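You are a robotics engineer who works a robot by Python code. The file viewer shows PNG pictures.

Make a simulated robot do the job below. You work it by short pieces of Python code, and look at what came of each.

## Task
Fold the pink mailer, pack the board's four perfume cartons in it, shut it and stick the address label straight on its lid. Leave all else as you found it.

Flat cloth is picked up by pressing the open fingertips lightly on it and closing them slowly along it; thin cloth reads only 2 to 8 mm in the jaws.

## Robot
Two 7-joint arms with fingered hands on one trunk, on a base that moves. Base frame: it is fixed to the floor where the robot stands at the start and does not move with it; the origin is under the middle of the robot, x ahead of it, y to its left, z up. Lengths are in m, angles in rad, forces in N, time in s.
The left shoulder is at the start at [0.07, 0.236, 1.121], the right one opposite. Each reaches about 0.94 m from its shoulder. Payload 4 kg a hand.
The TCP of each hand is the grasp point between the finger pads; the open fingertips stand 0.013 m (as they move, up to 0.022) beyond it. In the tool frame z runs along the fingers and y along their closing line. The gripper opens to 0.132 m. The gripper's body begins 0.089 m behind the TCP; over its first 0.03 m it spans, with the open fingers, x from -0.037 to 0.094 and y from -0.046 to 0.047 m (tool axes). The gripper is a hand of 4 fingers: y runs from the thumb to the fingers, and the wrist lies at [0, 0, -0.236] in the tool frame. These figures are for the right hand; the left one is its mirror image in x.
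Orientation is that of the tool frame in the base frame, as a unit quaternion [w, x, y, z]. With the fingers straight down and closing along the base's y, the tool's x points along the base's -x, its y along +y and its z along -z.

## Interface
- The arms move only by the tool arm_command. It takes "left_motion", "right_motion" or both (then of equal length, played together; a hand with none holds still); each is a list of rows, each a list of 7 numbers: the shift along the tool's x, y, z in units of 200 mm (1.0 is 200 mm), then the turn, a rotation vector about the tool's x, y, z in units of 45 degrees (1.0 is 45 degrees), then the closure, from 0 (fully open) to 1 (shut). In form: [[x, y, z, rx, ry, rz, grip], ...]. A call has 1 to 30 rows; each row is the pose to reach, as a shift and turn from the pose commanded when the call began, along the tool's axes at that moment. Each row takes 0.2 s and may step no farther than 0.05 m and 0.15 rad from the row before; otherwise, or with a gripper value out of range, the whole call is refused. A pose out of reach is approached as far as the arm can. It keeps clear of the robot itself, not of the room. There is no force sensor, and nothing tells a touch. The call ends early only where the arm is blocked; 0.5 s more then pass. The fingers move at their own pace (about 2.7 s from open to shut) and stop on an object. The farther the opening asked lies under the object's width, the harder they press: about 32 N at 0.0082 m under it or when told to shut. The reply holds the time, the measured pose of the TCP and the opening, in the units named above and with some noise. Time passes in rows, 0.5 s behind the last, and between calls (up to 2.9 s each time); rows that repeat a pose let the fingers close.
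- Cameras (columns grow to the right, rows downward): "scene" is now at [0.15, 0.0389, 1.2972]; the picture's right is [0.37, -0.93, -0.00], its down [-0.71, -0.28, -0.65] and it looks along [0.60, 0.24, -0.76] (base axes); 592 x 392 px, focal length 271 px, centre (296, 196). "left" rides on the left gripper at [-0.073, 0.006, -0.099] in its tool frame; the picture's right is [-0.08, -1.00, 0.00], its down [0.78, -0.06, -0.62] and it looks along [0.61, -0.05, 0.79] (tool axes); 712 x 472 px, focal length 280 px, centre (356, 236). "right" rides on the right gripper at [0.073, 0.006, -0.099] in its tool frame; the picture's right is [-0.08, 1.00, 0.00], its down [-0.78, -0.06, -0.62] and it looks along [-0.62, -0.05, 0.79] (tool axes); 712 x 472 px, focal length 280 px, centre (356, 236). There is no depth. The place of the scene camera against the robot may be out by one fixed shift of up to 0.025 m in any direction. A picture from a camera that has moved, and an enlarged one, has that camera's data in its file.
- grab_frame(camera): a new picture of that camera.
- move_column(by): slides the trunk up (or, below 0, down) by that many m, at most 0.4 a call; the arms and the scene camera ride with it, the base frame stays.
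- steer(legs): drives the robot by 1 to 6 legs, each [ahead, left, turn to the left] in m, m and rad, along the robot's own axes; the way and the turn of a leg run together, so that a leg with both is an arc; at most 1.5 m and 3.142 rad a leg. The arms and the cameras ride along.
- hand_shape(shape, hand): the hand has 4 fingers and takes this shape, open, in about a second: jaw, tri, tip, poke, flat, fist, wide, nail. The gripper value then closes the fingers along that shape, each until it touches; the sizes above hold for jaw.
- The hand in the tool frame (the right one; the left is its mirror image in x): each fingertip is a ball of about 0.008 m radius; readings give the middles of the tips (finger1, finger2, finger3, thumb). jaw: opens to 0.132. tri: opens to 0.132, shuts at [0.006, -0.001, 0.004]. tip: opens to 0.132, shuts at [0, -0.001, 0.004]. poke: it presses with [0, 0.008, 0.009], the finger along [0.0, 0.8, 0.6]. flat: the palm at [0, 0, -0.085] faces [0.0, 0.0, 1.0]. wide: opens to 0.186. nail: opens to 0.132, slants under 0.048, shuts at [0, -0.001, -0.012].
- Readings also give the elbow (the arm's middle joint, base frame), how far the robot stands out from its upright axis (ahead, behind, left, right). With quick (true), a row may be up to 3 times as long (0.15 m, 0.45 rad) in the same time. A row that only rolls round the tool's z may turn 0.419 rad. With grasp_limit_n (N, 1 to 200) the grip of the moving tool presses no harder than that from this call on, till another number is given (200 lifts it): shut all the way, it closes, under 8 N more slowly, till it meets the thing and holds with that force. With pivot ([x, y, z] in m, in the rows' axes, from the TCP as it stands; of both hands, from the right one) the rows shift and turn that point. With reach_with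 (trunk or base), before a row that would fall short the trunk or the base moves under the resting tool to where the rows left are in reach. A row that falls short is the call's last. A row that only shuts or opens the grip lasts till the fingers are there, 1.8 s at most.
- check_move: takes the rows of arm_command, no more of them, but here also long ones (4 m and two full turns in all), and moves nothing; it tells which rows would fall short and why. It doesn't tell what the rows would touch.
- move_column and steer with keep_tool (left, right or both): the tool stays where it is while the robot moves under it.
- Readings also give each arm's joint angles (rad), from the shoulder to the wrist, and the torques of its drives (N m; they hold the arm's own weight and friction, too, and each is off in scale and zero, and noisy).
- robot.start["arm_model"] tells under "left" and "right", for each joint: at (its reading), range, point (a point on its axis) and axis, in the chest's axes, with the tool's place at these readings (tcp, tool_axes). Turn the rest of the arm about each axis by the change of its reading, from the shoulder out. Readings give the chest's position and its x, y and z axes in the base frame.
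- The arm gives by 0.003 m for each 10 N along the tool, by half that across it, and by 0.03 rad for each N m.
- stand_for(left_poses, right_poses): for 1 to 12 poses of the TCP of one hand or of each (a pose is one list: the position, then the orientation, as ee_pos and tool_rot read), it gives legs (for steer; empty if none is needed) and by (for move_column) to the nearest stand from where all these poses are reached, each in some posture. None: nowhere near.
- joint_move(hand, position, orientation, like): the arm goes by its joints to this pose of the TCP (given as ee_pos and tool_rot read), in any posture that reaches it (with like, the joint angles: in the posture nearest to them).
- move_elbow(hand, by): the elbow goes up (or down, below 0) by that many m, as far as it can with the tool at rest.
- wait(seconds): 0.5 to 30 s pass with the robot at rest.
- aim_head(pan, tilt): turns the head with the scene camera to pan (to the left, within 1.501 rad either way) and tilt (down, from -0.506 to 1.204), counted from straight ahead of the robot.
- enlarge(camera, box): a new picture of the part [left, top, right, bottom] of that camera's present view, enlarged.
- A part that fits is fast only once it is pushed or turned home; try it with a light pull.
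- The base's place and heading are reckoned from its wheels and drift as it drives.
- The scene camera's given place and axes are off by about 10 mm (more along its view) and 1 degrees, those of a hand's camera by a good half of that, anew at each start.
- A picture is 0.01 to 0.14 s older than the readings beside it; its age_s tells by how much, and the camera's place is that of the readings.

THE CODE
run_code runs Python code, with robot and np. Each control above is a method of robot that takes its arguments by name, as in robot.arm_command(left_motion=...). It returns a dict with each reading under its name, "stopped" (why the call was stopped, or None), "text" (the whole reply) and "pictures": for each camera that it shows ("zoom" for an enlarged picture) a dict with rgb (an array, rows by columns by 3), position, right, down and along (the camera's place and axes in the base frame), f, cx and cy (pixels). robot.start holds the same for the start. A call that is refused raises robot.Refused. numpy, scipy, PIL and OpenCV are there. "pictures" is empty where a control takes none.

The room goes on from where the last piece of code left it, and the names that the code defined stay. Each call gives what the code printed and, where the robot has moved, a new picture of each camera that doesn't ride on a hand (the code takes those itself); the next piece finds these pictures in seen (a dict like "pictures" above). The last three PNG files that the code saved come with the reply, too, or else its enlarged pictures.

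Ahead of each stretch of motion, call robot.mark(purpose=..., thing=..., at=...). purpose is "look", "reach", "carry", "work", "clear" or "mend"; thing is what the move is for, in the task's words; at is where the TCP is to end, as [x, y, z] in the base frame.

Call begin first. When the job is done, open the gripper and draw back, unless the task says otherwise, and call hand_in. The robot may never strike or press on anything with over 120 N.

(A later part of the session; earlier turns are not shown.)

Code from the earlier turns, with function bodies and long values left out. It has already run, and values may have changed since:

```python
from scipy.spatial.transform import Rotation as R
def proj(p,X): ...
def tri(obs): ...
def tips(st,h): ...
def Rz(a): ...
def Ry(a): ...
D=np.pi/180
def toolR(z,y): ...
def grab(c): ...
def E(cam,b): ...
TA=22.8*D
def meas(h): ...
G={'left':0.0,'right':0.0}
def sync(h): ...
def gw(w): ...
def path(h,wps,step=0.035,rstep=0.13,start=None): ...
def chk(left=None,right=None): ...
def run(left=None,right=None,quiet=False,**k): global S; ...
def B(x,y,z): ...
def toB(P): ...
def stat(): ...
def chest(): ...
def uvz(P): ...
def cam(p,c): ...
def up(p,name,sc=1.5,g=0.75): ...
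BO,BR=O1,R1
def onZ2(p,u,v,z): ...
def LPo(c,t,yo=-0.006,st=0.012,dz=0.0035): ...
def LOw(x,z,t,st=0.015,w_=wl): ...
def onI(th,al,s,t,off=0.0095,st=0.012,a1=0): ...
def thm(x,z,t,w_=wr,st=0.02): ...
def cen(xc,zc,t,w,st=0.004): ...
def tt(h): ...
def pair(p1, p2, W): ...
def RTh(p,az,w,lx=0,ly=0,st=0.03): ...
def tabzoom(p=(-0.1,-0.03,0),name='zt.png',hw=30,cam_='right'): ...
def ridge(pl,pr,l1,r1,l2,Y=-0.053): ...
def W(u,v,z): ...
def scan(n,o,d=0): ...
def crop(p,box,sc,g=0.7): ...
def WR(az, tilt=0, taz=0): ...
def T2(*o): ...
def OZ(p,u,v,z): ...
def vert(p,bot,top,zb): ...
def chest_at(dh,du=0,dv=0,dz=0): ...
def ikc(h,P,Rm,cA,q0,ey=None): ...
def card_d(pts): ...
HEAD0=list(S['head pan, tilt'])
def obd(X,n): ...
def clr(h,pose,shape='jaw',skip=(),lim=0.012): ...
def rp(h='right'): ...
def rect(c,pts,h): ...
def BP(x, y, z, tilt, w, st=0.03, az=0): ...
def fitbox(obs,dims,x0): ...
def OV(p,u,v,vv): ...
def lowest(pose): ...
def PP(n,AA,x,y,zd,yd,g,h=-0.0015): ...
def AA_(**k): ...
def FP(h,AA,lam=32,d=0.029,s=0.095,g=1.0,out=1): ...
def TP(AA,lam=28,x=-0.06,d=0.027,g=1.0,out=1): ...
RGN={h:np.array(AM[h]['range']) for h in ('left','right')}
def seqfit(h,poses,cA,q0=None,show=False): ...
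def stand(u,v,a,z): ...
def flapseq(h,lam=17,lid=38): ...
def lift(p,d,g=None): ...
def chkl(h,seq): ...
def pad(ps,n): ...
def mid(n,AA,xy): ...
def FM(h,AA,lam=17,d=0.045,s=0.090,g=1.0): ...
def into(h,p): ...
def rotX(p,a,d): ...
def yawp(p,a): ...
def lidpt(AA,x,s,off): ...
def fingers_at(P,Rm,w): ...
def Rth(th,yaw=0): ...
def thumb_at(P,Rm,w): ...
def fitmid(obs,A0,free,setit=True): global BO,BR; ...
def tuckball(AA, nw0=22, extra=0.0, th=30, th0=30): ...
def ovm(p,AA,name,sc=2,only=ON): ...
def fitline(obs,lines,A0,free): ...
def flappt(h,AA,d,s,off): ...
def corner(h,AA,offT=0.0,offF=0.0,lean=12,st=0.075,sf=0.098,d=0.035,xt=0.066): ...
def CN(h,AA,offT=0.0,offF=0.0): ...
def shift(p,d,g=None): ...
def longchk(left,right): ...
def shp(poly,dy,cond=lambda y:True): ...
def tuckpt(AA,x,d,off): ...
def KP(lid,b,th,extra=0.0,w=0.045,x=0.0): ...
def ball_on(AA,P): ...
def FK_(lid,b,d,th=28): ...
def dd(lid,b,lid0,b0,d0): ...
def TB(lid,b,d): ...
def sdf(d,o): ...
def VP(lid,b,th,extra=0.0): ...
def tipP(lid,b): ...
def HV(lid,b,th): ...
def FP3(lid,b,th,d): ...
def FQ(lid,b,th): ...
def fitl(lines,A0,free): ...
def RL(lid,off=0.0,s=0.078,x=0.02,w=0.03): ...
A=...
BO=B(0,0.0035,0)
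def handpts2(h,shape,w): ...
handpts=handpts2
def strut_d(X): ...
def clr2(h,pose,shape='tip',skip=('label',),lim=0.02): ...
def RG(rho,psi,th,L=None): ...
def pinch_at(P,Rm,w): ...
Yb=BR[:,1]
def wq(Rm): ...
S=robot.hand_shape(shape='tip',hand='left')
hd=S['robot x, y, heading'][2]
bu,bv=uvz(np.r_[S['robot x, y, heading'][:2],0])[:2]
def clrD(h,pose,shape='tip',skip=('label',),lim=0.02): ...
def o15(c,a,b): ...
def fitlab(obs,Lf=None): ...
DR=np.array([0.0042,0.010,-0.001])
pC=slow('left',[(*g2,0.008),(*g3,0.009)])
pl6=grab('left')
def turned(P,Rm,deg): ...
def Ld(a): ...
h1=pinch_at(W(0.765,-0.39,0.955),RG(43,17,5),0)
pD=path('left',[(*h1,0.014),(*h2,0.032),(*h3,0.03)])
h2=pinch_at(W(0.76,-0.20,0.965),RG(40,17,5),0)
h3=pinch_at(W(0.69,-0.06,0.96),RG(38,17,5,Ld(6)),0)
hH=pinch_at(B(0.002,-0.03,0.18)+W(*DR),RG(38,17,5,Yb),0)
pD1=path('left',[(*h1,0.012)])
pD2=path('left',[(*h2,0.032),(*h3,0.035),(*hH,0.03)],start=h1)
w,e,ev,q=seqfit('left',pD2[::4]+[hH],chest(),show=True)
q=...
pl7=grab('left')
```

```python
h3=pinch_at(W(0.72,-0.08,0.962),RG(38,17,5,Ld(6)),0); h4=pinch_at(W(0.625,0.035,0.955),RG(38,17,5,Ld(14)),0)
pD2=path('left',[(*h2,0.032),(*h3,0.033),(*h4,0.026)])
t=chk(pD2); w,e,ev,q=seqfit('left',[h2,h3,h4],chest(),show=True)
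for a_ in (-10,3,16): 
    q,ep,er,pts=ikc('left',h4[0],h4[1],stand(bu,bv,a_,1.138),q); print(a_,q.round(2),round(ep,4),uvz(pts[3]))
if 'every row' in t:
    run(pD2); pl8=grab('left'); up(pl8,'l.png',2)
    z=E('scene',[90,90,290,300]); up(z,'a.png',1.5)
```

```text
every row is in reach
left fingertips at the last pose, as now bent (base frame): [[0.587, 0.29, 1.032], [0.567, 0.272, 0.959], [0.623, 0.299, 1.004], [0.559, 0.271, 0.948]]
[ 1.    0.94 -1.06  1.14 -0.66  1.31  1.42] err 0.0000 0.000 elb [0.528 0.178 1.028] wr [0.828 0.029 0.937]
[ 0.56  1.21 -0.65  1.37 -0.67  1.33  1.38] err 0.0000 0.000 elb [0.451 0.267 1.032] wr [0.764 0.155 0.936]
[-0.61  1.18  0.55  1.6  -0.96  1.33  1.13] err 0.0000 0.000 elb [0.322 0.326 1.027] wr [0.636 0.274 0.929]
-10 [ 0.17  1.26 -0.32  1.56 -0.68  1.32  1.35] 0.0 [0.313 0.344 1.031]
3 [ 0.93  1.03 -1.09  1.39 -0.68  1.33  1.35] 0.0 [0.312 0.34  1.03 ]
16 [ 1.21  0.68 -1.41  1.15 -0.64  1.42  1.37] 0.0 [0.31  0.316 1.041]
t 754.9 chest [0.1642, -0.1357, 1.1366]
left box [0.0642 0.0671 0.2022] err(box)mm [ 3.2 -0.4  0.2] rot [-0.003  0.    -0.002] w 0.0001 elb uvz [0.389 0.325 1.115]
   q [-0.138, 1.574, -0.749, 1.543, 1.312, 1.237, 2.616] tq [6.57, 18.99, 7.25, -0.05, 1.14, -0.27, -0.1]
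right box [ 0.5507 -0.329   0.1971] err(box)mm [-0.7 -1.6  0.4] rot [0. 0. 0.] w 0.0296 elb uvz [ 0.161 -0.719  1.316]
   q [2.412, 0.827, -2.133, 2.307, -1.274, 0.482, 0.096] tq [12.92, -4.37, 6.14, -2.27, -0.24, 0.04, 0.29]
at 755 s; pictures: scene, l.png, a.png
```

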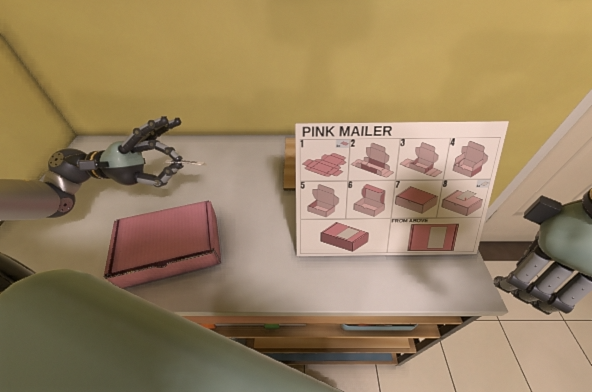

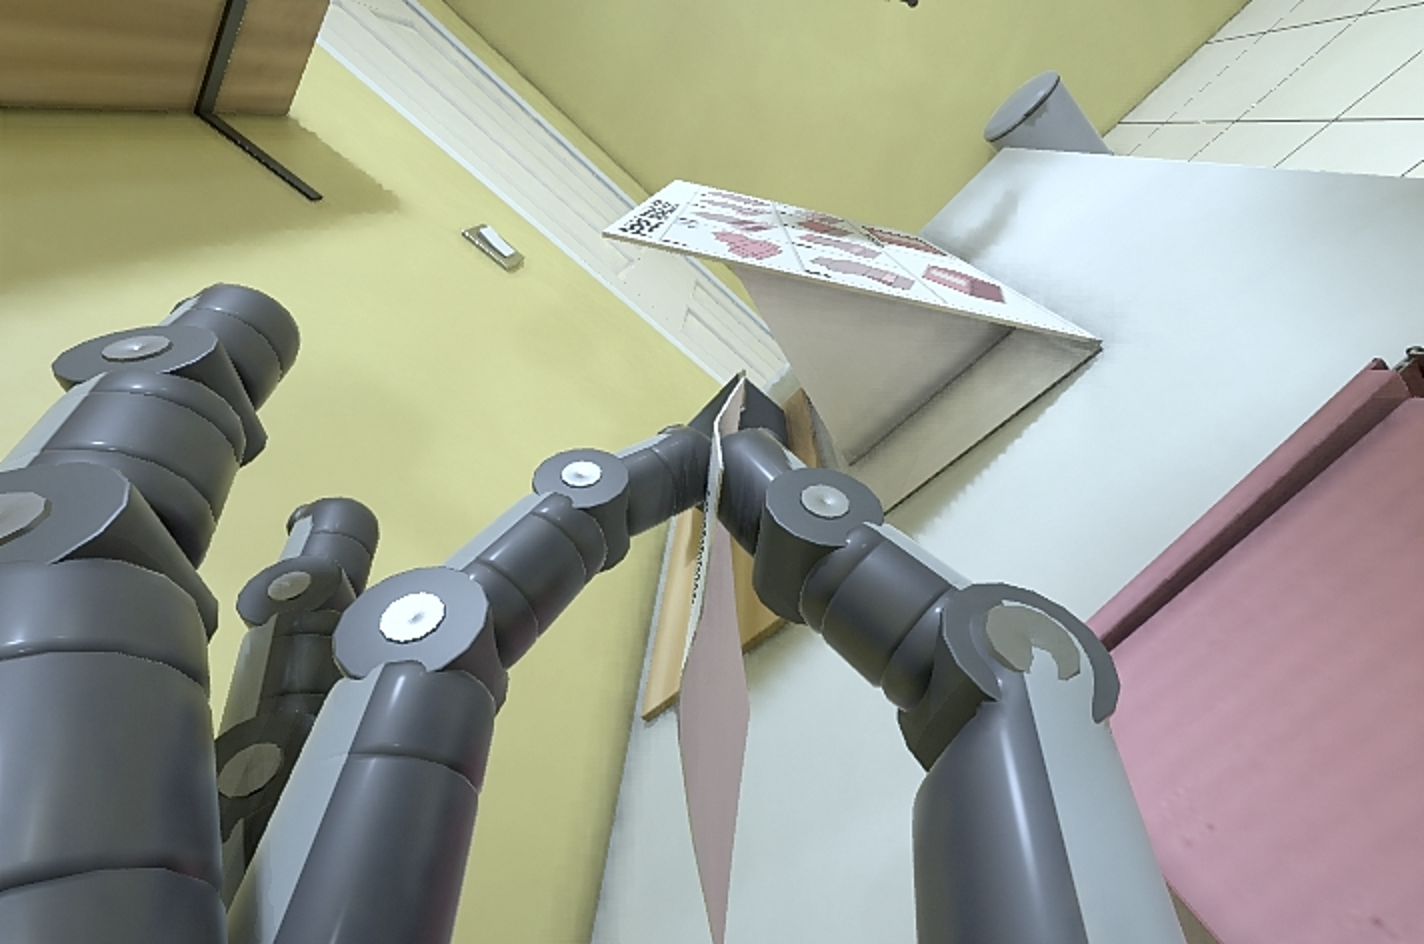

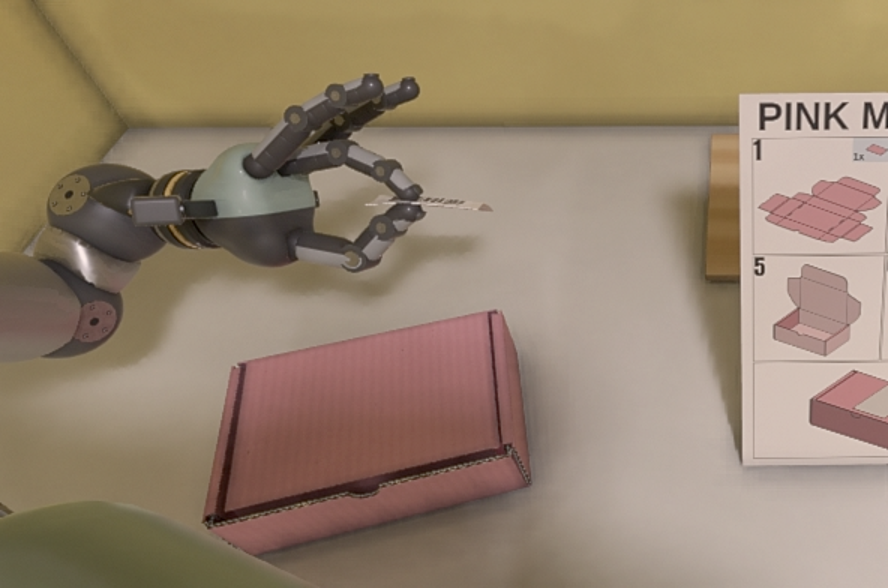

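```python
turn=(TA+16*D)-S['robot x, y, heading'][2]; print(turn)
S=robot.steer(legs=[[0,0,float(turn)]],keep_tool='left'); print(S['stopped'],S['robot x, y, heading'],S['time'])
sync('right'); stat(); sync('left'); print(uvz(meas('left')[0]),uvz(meas('right')[0]))
hd=S['robot x, y, heading'][2]; bu,bv=uvz(np.r_[S['robot x, y, heading'][:2],0])[:2]; print(bu,bv,(hd-TA)/D)
pl9=grab('left'); up(pl9,'l.png',2); pr9=grab('right'); up(pr9,'r.png',2)
```

```text
0.6461877497737999
None [0.1604, -0.1377, 0.652] 760.6
t 760.6 chest [0.1643, -0.1343, 1.1376]
left box [0.0774 0.0691 0.2025] err(box)mm [16.4  1.7  0.5] rot [ 0.006  0.002 -0.017] w 0.0001 elb uvz [0.313 0.32  1.04 ]
   q [1.208, 0.709, -1.447, 1.215, -0.412, 1.389, 1.553] tq [20.27, 2.95, 9.7, 1.92, 0.86, 0.68, 0.01]
right box [ 0.3675 -0.1162  0.1972] err(box)mm [0. 0. 0.] rot [0. 0. 0.] w 0.0296 elb uvz [ 0.458 -0.585  1.318]
   q [2.416, 0.829, -2.131, 2.313, -1.276, 0.482, 0.099] tq [13.16, -4.67, 6.33, -2.13, -0.17, 0.1, 0.25]
[0.632 0.024 0.956] [ 0.536 -0.306  0.95 ]
0.095 -0.189 14.556848242529675
at 761 s; pictures: scene, l.png, r.png
```

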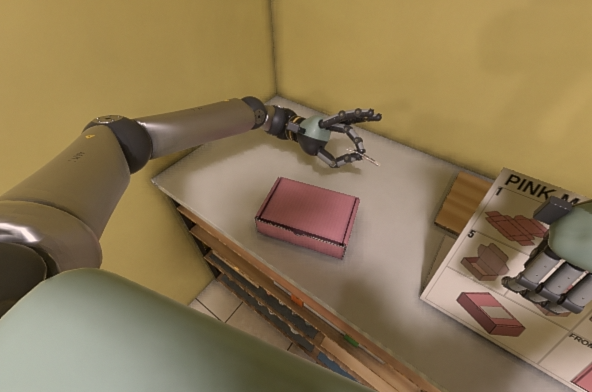

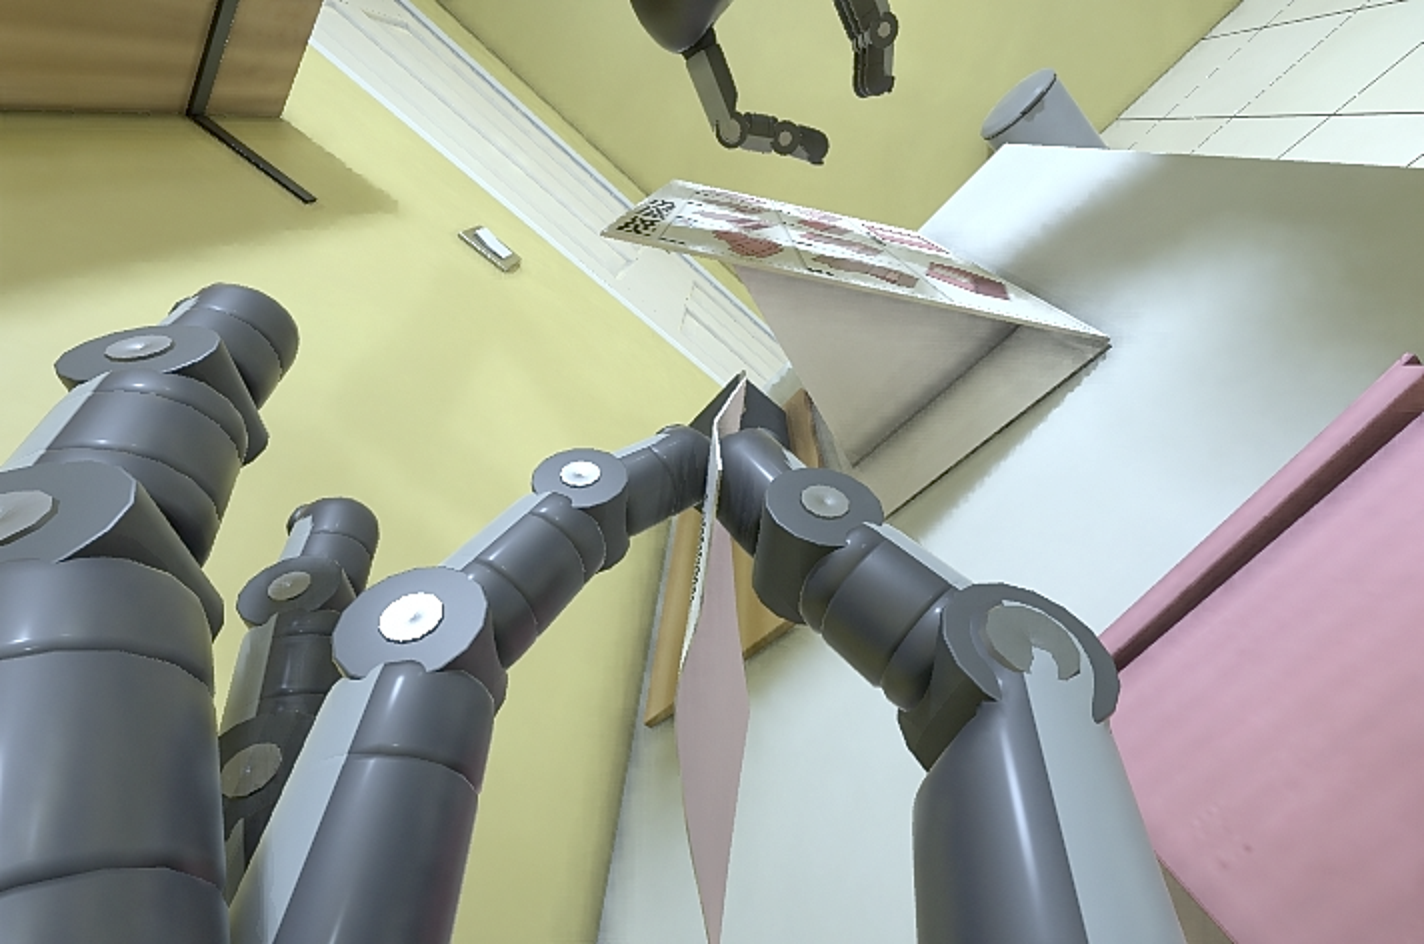

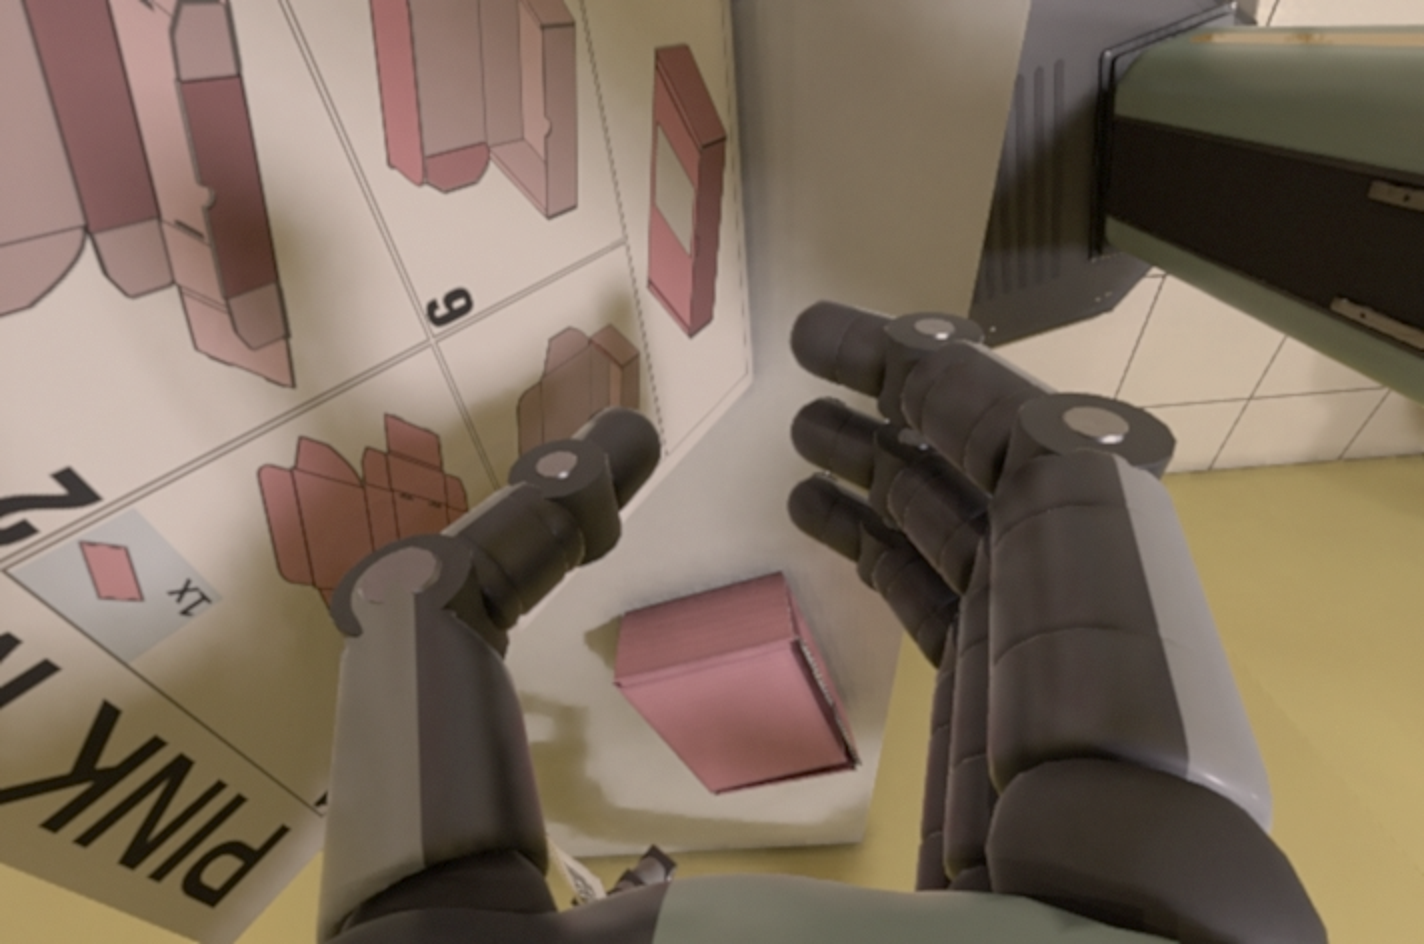

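```python
zs=E('scene',[240,165,380,265]); up(zs,'a.png',2); zr=E('right',[290,275,450,405]); up(zr,'b.png',2)
print(S['head pan, tilt'],HEAD0)
ovm(cam(zs,'s'),A,'os.png',sc=2)
```

```text
[0.377, 0.862] [0.375, 0.864]
at 761 s; pictures: a.png, b.png, os.png
```

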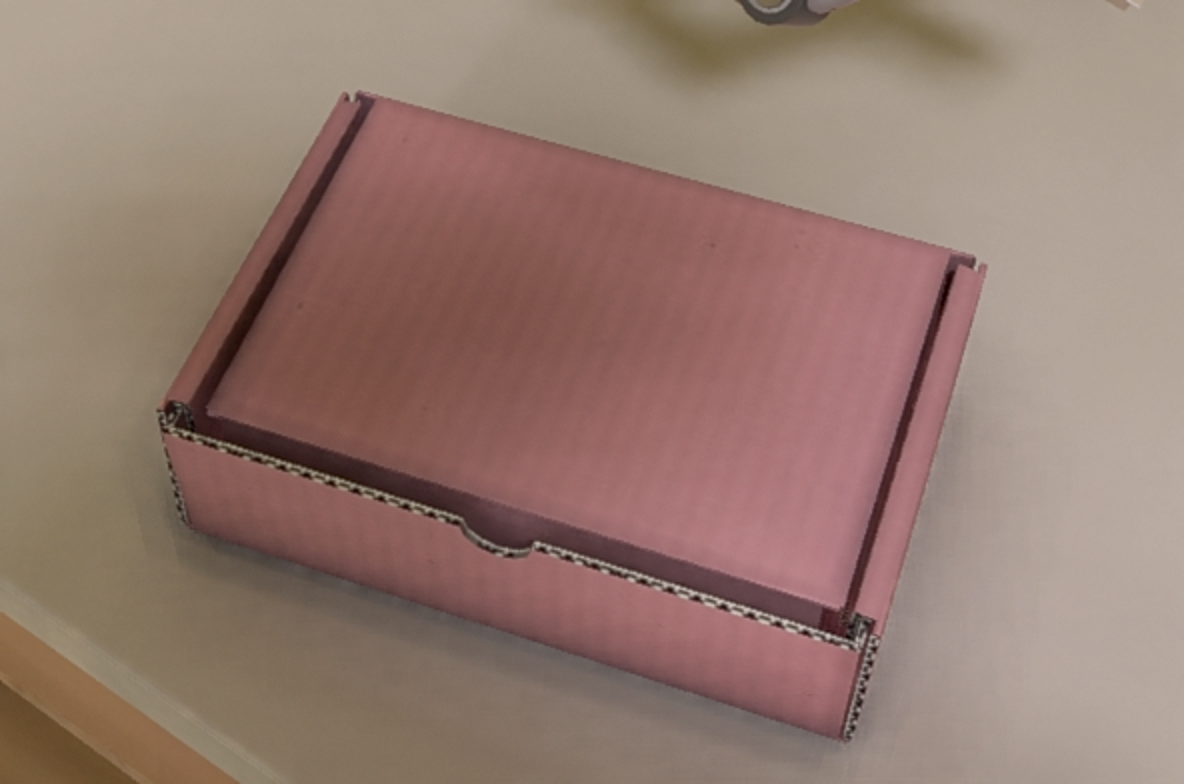

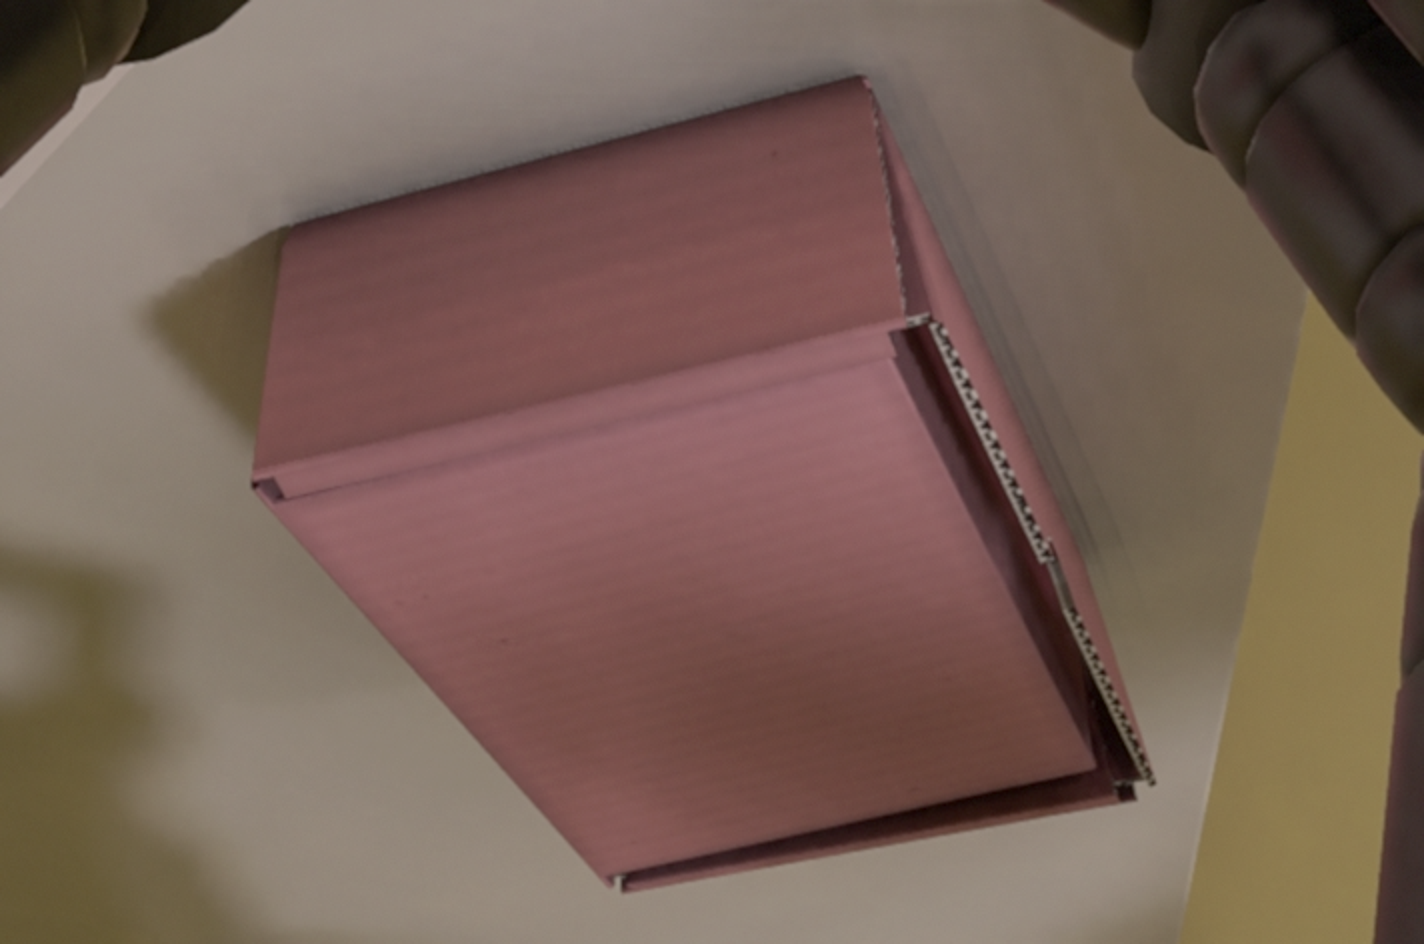

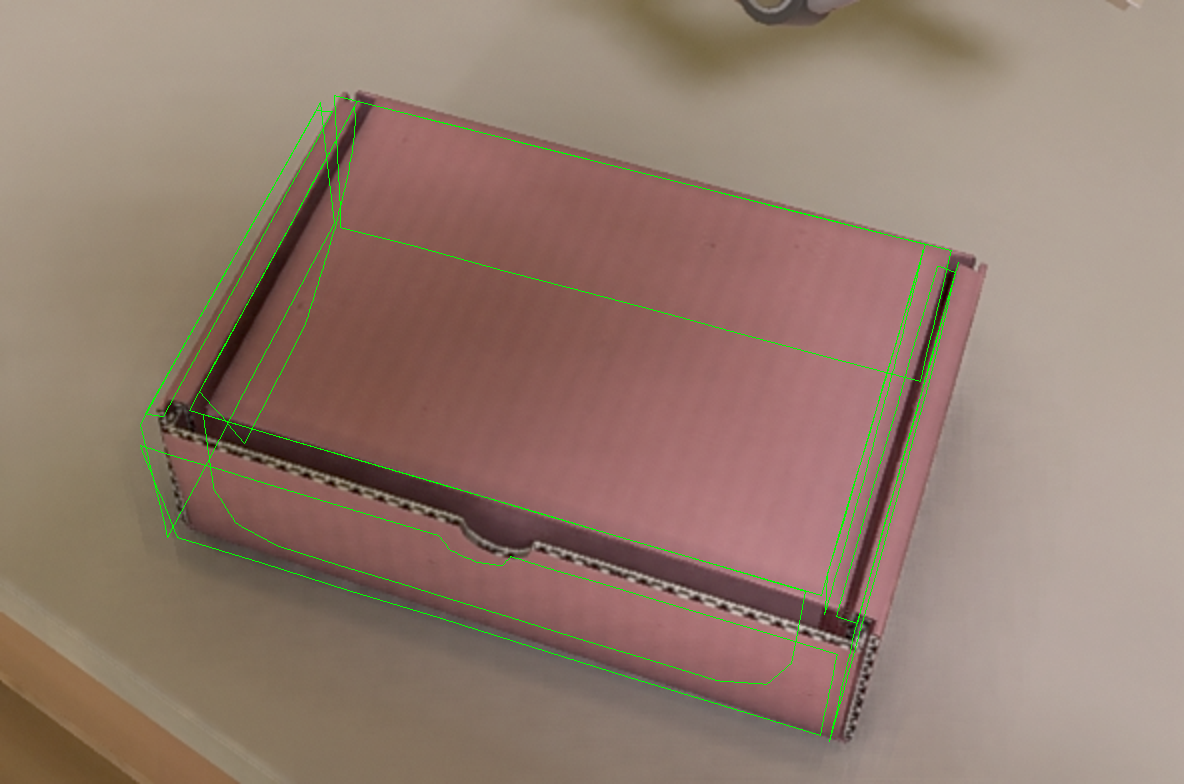

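```python
cs=cam(zs,'s'); cr=cam(zr,'r'); XL=0.0964; XF=0.1048
ob=[(('lid',(-XL,0.131)),cs,377,99),(('lid',(XL,0.131)),cs,949,253),(('lid',(-XL,0.2649)),cs,208,413),(('lid',(XL,0.2649)),cs,843,609),
    (('front',(-XF,-0.1305)),cs,162,427),(('front',(XF,-0.1305)),cs,858,648),(('front',(-XF,-0.0687)),cs,189,527),(('front',(XF,-0.0687)),cs,843,738),
    (('lid',(-XL,0.2649)),cr,1096,769),(('front',(XF,-0.1305)),cr,936,322),(('front',(-XF,-0.1305)),cr,1150,782),(('base',(0.1077,-0.0687)),cr,864,79),(('base',(0.1077,0.0687)),cr,288,230),(('back',(XF,0.131)),cr,254,486)]
ob=[(a,b,c/2,d/2) for a,b,c,d in ob]
BO_old,BR_old=BO.copy(),BR.copy()
_=fitmid(ob[:8],A,['lid','front','back'],setit=False); _=fitmid(ob[8:],A,['lid','front','back'],setit=False)
A=fitmid(ob,A,['lid','front','back'])
print([toB(mid('lid',A,(0,y))).round(4) for y in (0.131,0.2649)],uvz(BO))
```

```text
shift [5.8 2.8 0. ] dyaw -1.0 {'lid': 94.5, 'front': 85.7, 'back': 86.8} res [1.1 0.9 0.1 1.7 1.2 0.5 2.7 1.8]
shift [-3.   2.1  0. ] dyaw -0.6 {'lid': 93.2, 'front': 83.3, 'back': 87.8} res [0.8 0.8 0.4 1.2 1.4 1.2]
shift [4.2 1.8 0. ] dyaw -0.8 {'lid': 92.4, 'front': 84.8, 'back': 87.7} res [2.4 2.8 2.6 3.4 2.6 2.2 1.6 3.5 2.2 5.  3.4 4.5 4.7 5.2]
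[array([0.    , 0.0712, 0.0607]), array([-0.    , -0.0627,  0.0604])] [0.547 0.076 0.753]
at 761 s; pictures: none, as the robot has not moved
```

```python
zs2=E('scene',[320,125,400,185]); up(zs2,'a.png',2); zl9=E('left',[300,170,420,472]); up(zl9,'b.png',2)
zr2=E('right',[250,400,370,470]); up(zr2,'c.png',2)
```

```text
at 761 s; pictures: a.png, b.png, c.png
```

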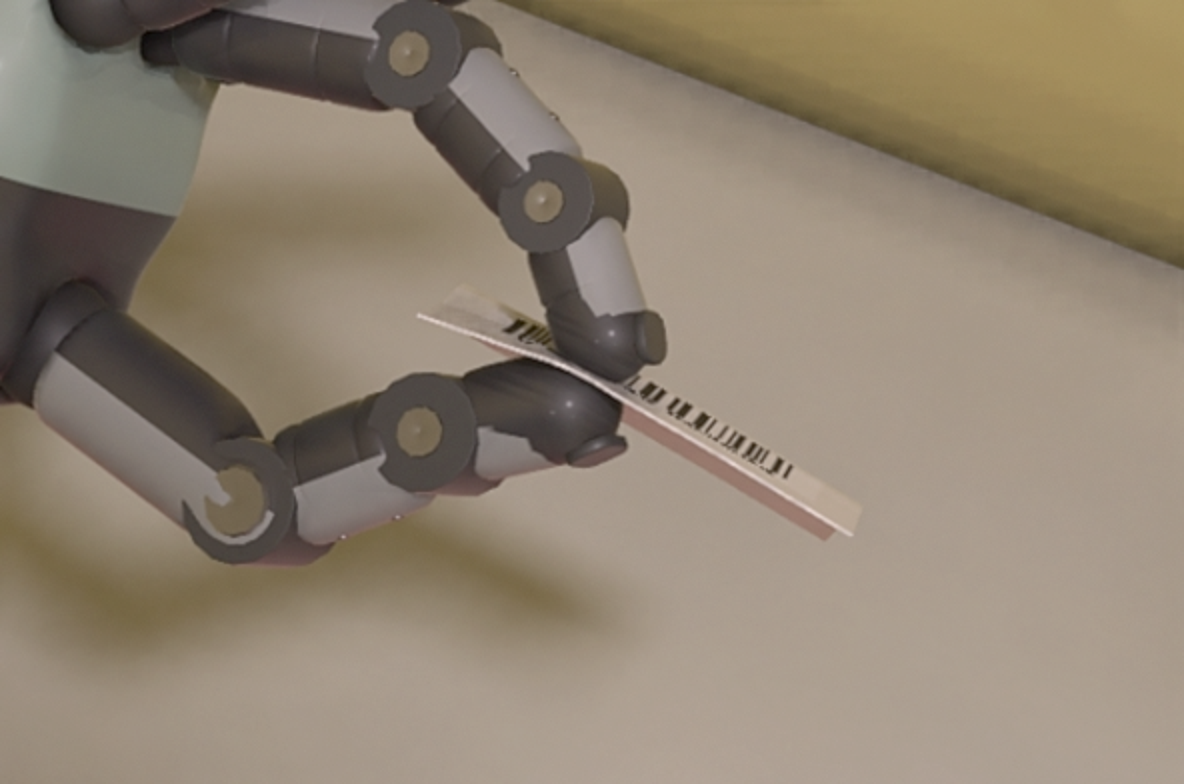

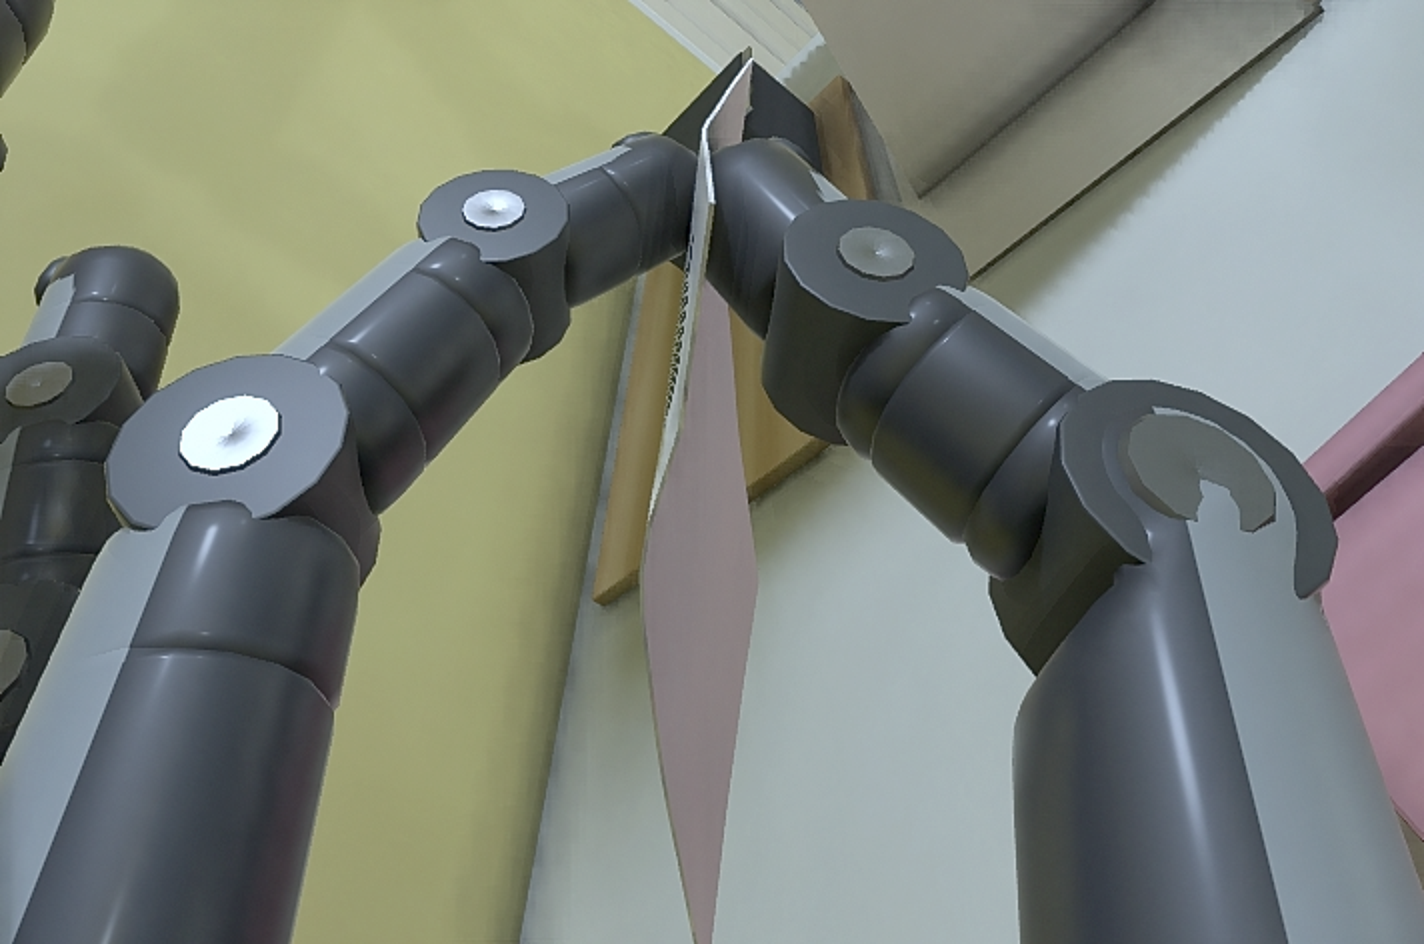

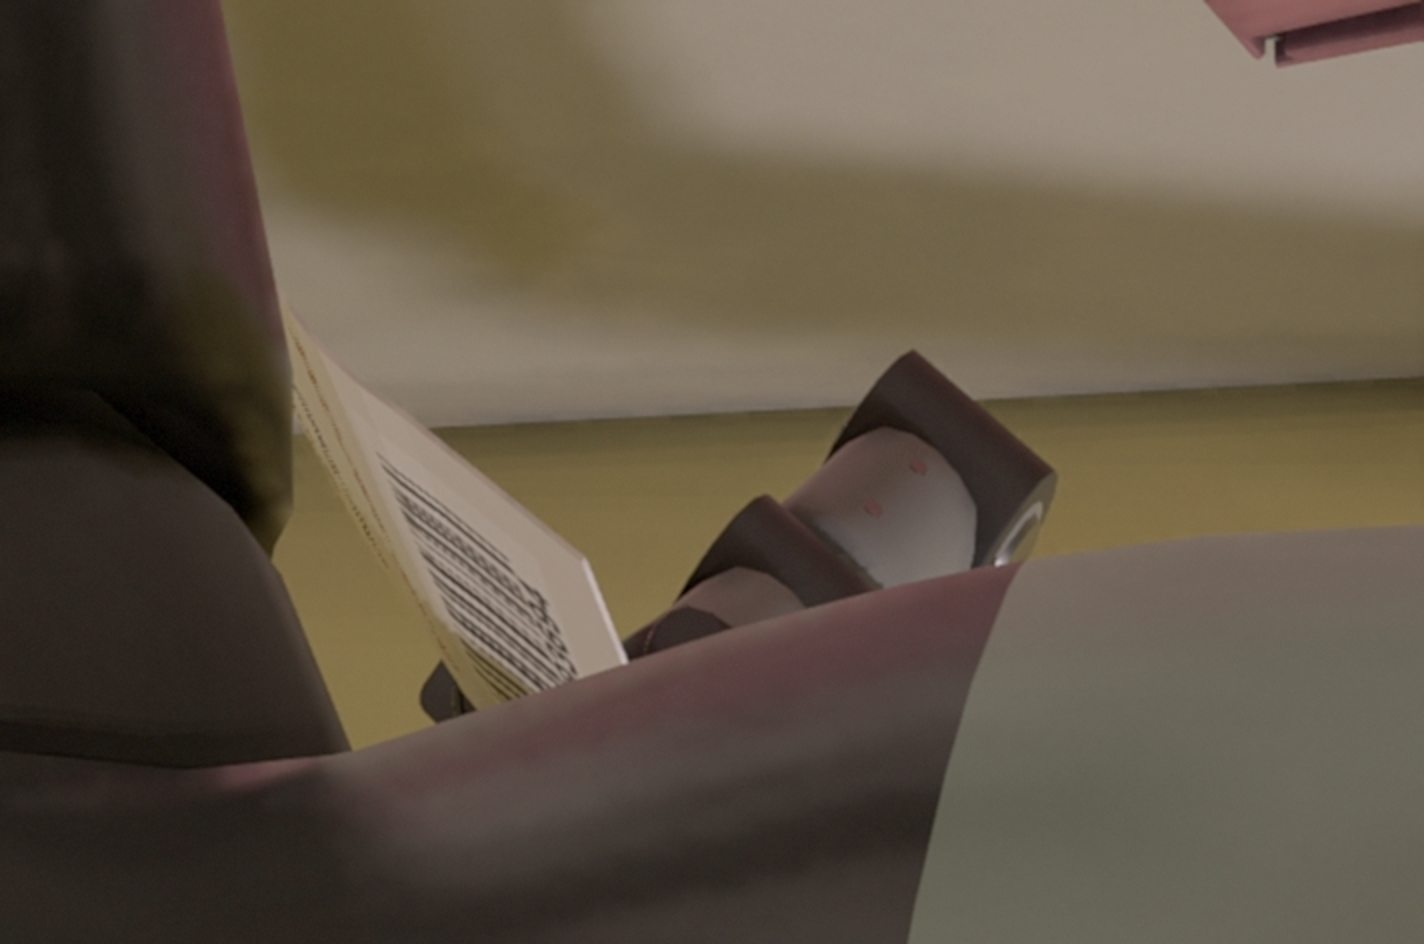

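```python
cs2=cam(zs2,'s'); cl9=cam(zl9,'l'); cr2=cam(zr2,'r')
Pm,Rm_=meas('left')
def T3(*o):
    X,r=tri([(p,u/2,v/2) for p,u,v in o]); return X,r
res={}
for nm,o in dict(nl=((cs2,417,315),(cl9,712,204)),nr=((cs2,853,535),(cl9,750,59)),fr=((cs2,828,541),(cl9,758,580)),nr3=((cs2,853,535),(cl9,750,59),(cr2,583,558))).items():
    X,r=T3(*o); res[nm]=X; print(nm,'box',toB(X).round(4),'tool',((X-Pm)@Rm_).round(4),r)
print(np.linalg.norm(res['nl']-res['nr']),np.linalg.norm(res['fr']-res['nr']))
print('tips',toB(tips(S,'left')).round(4)); print(proj(cs2,tips(S,'left'))*2); print(proj(cl9,tips(S,'left'))*2)
print((BR.T@Rm_).round(3))
```

```text
nl box [0.0598 0.0623 0.2085] tool [-0.0121 -0.0001 -0.0091] [0.0016, 0.0016]
nr box [0.1324 0.0494 0.1956] tool [ 0.0094 -0.01    0.062 ] [0.0018, 0.0018]
fr box [0.1307 0.1375 0.115 ] tool [ 0.1215 -0.0234  0.0231] [0.0013, 0.0013]
nr3 box [0.1307 0.0477 0.1973] tool [ 0.0067 -0.0098  0.0611] [0.0025, 0.0025, 0.0023]
0.07484731544062186 0.11944042365497992
tips [[0.0773 0.0951 0.2782]
 [0.0775 0.0684 0.2061]
 [0.092  0.1286 0.2519]
 [0.0741 0.0614 0.1956]]
[[ 643.3889 -156.8848]
 [ 531.1121  336.808 ]
 [ 751.1132 -106.5372]
 [ 489.9278  410.2955]]
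[[-36.7101  -1.0963]
 [660.4063 203.547 ]
 [109.9702 306.6377]
 [763.9195 219.063 ]]
[[ 0.324  0.111  0.939]
 [ 0.743  0.585 -0.325]
 [-0.585  0.804  0.107]]
at 761 s; pictures: none, as the robot has not moved
```

```python
# label frame at the pinch, in left tool axes: columns = width(right), long(far), normal(up)
nT=np.array([0.02,0.0129,0.0021]); nT[0]=0.0004; nT/=np.linalg.norm(nT)
lT=np.array([np.cos(17*D),0,-np.sin(17*D)]); lT-=nT*(lT@nT); lT/=np.linalg.norm(lT); wT=np.cross(lT,nT); FT=np.c_[wT,lT,nT]; print(FT.round(3))
PT=np.array([-0.0005,-0.0025,0.0045])
LW,LL,PW,PL=0.076,0.115,0.021,0.0095      # label size; pinch from left edge and from near end
def lay(al,ga,h,cx=0.018,cy=0.004,yaw=0,w=0.0,free=False):
    up_=np.array([-np.sin(ga*D),-np.cos(ga*D),0]); ax=np.cross(up_,[0,0,1.]); Rt=R.from_rotvec(ax*al*D).as_matrix()
    if (Rt@up_)[2]<0: Rt=Rt.T
    p0=np.array([cx-LW/2+PW,cy-LL/2+PL,0.0625]); a=al*D
    d=(LL-PL)*np.cos(ga*D)+(LW-PW)*np.sin(ga*D)
    hs=d*np.sin(a)                      # height at which the far corner just touches (straight sheet)
    hc=d*(1-np.cos(a))/a                # height at which the sheet is one arc
    if h>=hs: sh=d*(1-np.cos(a))
    elif h>=hc: sh=np.interp(h,[hc,hs],[d*(1-np.sin(a)/a),d*(1-np.cos(a))])
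    else: sh=h*a/(1-np.cos(a))*(1-np.sin(a)/a)
    P=p0-up_*sh+[0,0,h]; Rm=BR@Rz(yaw*D)@Rt@FT.T
    return (B(*P)-Rm@PT,Rm,gw(w))
def hp(h,pose,shape,w=None):
    P,Rr,N=handpts(h,shape,(1-pose[2])*0.132 if w is None else w); return pose[0]+P@pose[1].T,Rr,N
def boxd(X):
    q=np.abs((X-BO)@BR-[0,-0.002,0.03])-[0.109,0.0755,0.0325]; return np.linalg.norm(np.maximum(q,0),axis=1)+np.minimum(q.max(1),0)
def cbox(h,pose,shape,skip=()):
    X,Rr,N=hp(h,pose,shape); d=np.minimum(boxd(X),X[:,2]-0.7503)-Rr
    d=np.where([n in skip for n in N],9,d); i=d.argmin(); return N[i],round(d[i]*1000)
def chh(pl_,pr_,sr='jaw'):
    X,Rr,N=hp('left',pl_,'tip'); Y,Rs,M=hp('right',pr_,sr); d=np.linalg.norm(X[:,None]-Y[None],axis=2)-Rr[:,None]-Rs[None]; i,j=np.unravel_index(d.argmin(),d.shape); return N[i],M[j],round(d.min()*1000)
for al in (30,40,50):
    for ga in (15,30,45,60):
        print(al,ga,[(h,cbox('left',lay(al,ga,h,w=0.014),'tip')) for h in (0.035,0.045,0.055)], 'ik',np.round(ikc('left',*lay(al,ga,0.045)[:2],chest(),S['left_joint angles'])[0],2))
```

```text
[[ 0.288  0.957  0.031]
 [-0.163  0.017  0.987]
 [ 0.944 -0.29   0.161]]
30 15 [(0.035, ('palm', -28)), (0.045, ('palm', -22)), (0.055, ('palm', -12))] ik [ 0.79  0.95 -1.18  1.44 -0.67  1.31  1.01]
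30 30 [(0.035, ('palm', -17)), (0.045, ('palm', -7)), (0.055, ('palm', 3))] ik [ 0.92  0.98 -1.3   1.48 -0.71  1.24  0.99]
30 45 [(0.035, ('th0', -11)), (0.045, ('th0', -1)), (0.055, ('th0', 9))] ik [ 1.05  0.99 -1.4   1.53 -0.75  1.16  0.94]
30 60 [(0.035, ('th0', -6)), (0.045, ('th0', 4)), (0.055, ('th0', 14))] ik [ 1.15  1.   -1.47  1.57 -0.79  1.09  0.87]
40 15 [(0.035, ('palm', -27)), (0.045, ('palm', -21)), (0.055, ('palm', -11))] ik [ 0.75  0.95 -1.13  1.46 -0.67  1.27  1.2 ]
40 30 [(0.035, ('palm', -12)), (0.045, ('palm', -2)), (0.055, ('palm', 8))] ik [ 0.96  0.99 -1.32  1.5  -0.72  1.2   1.17]
40 45 [(0.035, ('th0', -3)), (0.045, ('th0', 7)), (0.055, ('th0', 17))] ik [ 1.14  0.99 -1.47  1.55 -0.79  1.12  1.09]
40 60 [(0.035, ('th0', 3)), (0.045, ('th0', 13)), (0.055, ('th0', 23))] ik [ 1.27  0.99 -1.56  1.6  -0.84  1.02  1.  ]
50 15 [(0.035, ('palm', -25)), (0.045, ('palm', -19)), (0.055, ('palm', -9))] ik [ 0.71  0.96 -1.08  1.48 -0.68  1.23  1.38]
50 30 [(0.035, ('palm', -7)), (0.045, ('palm', 3)), (0.055, ('palm', 13))] ik [ 1.    0.99 -1.35  1.51 -0.74  1.17  1.33]
50 45 [(0.035, ('th0', 5)), (0.045, ('th0', 15)), (0.055, ('th0', 25))] ik [ 1.24  0.98 -1.55  1.55 -0.83  1.08  1.24]
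50 60 [(0.035, ('th0', 12)), (0.045, ('th0', 22)), (0.055, ('th0', 32))] ik [ 1.4   0.96 -1.66  1.61 -0.9   0.98  1.12]
at 761 s; pictures: none, as the robot has not moved
```

```python
CX,CY=0.018,0.004
def tack(beta,phi,w,flip,ga,s=0.021,h=0.0,cx=CX,cy=CY):
    row=np.array([np.cos(beta*D),np.sin(beta*D),0]); away=np.array([-row[1],row[0],0])
    z=-np.array([0,0,1.])*np.cos(phi*D)-away*np.sin(phi*D); Rm=BR@toolR(z,away if flip else -away)
    c=np.array([cx+LW/2,cy+LL/2,0.0705+h])
    if beta>-20: P=c+[-0.008,-0.010,0]
    elif beta<-70: P=c+[-0.010,-0.008,0]
    else: P=c+np.array([-0.017,-0.017,0])
    return fingers_at(B(*P),Rm,w)
cA=chest(); q0=np.array([1.72,-0.03,-1.86,1.19,-1.01,0.37,-0.3])
for al,ga,h in ((45,45,0.045),):
  L0=lay(al,ga,h); L1=lay(al,ga,h,w=0.016)
  for flip in (0,1):
    for beta in (0,-45,-90):
      for phi in (0,15,30):
        for w in ((0.012,0.04) if not flip else (0.012,)):
            p=tack(beta,phi,w,flip,ga); qq=q0.copy(); qq[6]+= (beta*D*-1 if not flip else -beta*D-np.pi)*1.0
            best=None
            for q7 in (-2.5,-1,0.5,2):
                qq[6]=q7; q,ep,er,pts=ikc('right',p[0],p[1],cA,qq); m=np.minimum(q-RGN['right'][:,0],RGN['right'][:,1]-q).min()
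                if best is None or ep*10+er-0.01*m<best[0]: best=(ep*10+er-0.01*m,ep,m,q)
            print(flip,beta,phi,w,'hh',chh(L0,p),chh(L1,p)[2],'box',cbox('right',p,'jaw',('f1_2','f2_2','f3_2')),'ik %.3f %.2f'%best[1:3],best[3].round(1))
```

```text
0 0 0 0.012 hh ('f3_2', 'f3_0', -7) -10 box ('th2', 2) ik 0.000 0.16 [ 1.9 -0.2 -2.1  1.1 -1.2  0.5 -0.2]
0 0 0 0.04 hh ('f3_1', 'f3_0', 2) 1 box ('f2_1', 18) ik 0.000 0.13 [ 1.8 -0.3 -2.1  1.  -1.2  0.6 -0.3]
0 0 15 0.012 hh ('f3_1', 'f3_0', 6) 7 box ('th2', -3) ik 0.002 0.00 [ 1.9 -0.4 -2.6  0.9 -0.7  1.1 -0.1]
0 0 15 0.04 hh ('f3_1', 'f3_0', 14) 16 box ('f2_1', 19) ik 0.005 0.00 [ 1.9 -0.4 -2.6  0.8 -0.8  1.1 -0.1]
0 0 30 0.012 hh ('f3_1', 'f3_0', 16) 18 box ('th2', -6) ik 0.017 0.00 [ 1.8 -0.4 -2.6  0.7 -0.8  1.3 -0.2]
0 0 30 0.04 hh ('f3_1', 'f3_0', 24) 25 box ('th2', 19) ik 0.020 0.00 [ 1.8 -0.4 -2.6  0.7 -0.8  1.3 -0.2]
0 -45 0 0.012 hh ('f3_2', 'f2_0', -10) -11 box ('th2', -2) ik 0.000 0.19 [ 1.9 -0.2 -2.1  1.1 -1.2  0.5  0.6]
0 -45 0 0.04 hh ('f3_2', 'f1_0', -2) -4 box ('th2', 5) ik 0.000 0.20 [ 1.9 -0.2 -2.1  1.1 -1.2  0.5  0.6]
0 -45 15 0.012 hh ('f3_2', 'f1_0', 3) 3 box ('th2', -10) ik 0.000 0.28 [ 1.8 -0.1 -2.1  1.1 -1.1  0.7  0.5]
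0 -45 15 0.04 hh ('f3_2', 'f1_0', 11) 13 box ('th2', 1) ik 0.000 0.28 [ 1.8 -0.1 -2.1  1.  -1.1  0.7  0.4]
0 -45 30 0.012 hh ('f3_2', 'f1_0', 14) 17 box ('th2', -17) ik 0.000 0.31 [ 1.7 -0.1 -2.1  0.9 -1.   1.   0.4]
0 -45 30 0.04 hh ('f3_2', 'f1_0', 21) 26 box ('th2', -3) ik 0.000 0.29 [ 1.7 -0.1 -2.2  0.9 -1.   1.   0.4]
0 -90 0 0.012 hh ('f3_2', 'f1_0', -16) -14 box ('th2', -2) ik 0.000 0.22 [ 1.9 -0.2 -2.1  1.2 -1.1  0.5  1.4]
0 -90 0 0.04 hh ('f3_2', 'f1_0', -9) -5 box ('th2', -2) ik 0.000 0.27 [ 1.9 -0.1 -2.1  1.2 -1.1  0.5  1.4]
0 -90 15 0.012 hh ('f3_2', 'f1_0', -4) 3 box ('th2', -10) ik 0.000 0.44 [ 1.8  0.1 -1.9  1.4 -1.   0.3  1.4]
0 -90 15 0.04 hh ('f3_2', 'f1_0', 6) 13 box ('th2', -17) ik 0.000 0.44 [ 1.8  0.1 -1.9  1.4 -1.   0.3  1.3]
0 -90 30 0.012 hh ('f3_2', 'f1_0', 9) 17 box ('th2', -17) ik 0.000 0.53 [ 1.6  0.3 -1.7  1.5 -0.9  0.2  1.2]
0 -90 30 0.04 hh ('f3_2', 'f1_0', 17) 25 box ('th2', -22) ik 0.000 0.53 [ 1.6  0.3 -1.7  1.5 -0.9  0.2  1.2]
1 0 0 0.012 hh ('f1_2', 'palm', -7) -13 box ('th2', -2) ik 0.000 0.08 [ 1.8 -0.2 -1.9  1.2 -1.3  0.4  2.9]
1 0 15 0.012 hh ('f3_2', 'th0', -12) -9 box ('th2', 6) ik 0.000 0.02 [ 1.8 -0.4 -2.3  0.8 -1.2  1.   2.7]
1 0 30 0.012 hh ('f3_2', 'th0', -6) -2 box ('f2_1', 9) ik 0.010 0.00 [ 1.8 -0.4 -2.6  0.8 -0.8  1.4  3. ]
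1 -45 0 0.012 hh ('f1_2', 'palm', -15) -21 box ('th2', -2) ik 0.000 0.15 [ 1.9 -0.3 -2.1  1.2 -1.1  0.5 -2.5]
1 -45 15 0.012 hh ('f3_2', 'th0', -19) -19 box ('th2', 6) ik 0.000 0.26 [ 1.9 -0.1 -2.1  1.2 -0.9  0.7 -2.5]
1 -45 30 0.012 hh ('f3_2', 'th0', -12) -10 box ('f2_1', 9) ik 0.000 0.32 [ 1.8 -0.1 -2.2  1.1 -0.7  1.  -2.5]
1 -90 0 0.012 hh ('f3_2', 'f3_0', -3) -7 box ('th2', -2) ik 0.000 0.14 [ 1.9 -0.3 -2.1  1.1 -1.2  0.5 -1.8]
1 -90 15 0.012 hh ('f3_1', 'th0', 3) -2 box ('th2', 6) ik 0.000 0.42 [ 1.8  0.  -1.9  1.3 -1.   0.3 -1.8]
1 -90 30 0.012 hh ('f3_1', 'th0', 5) 2 box ('f2_1', 9) ik 0.000 0.56 [ 1.6  0.3 -1.8  1.5 -0.9  0.2 -1.9]
at 761 s; pictures: none, as the robot has not moved
```

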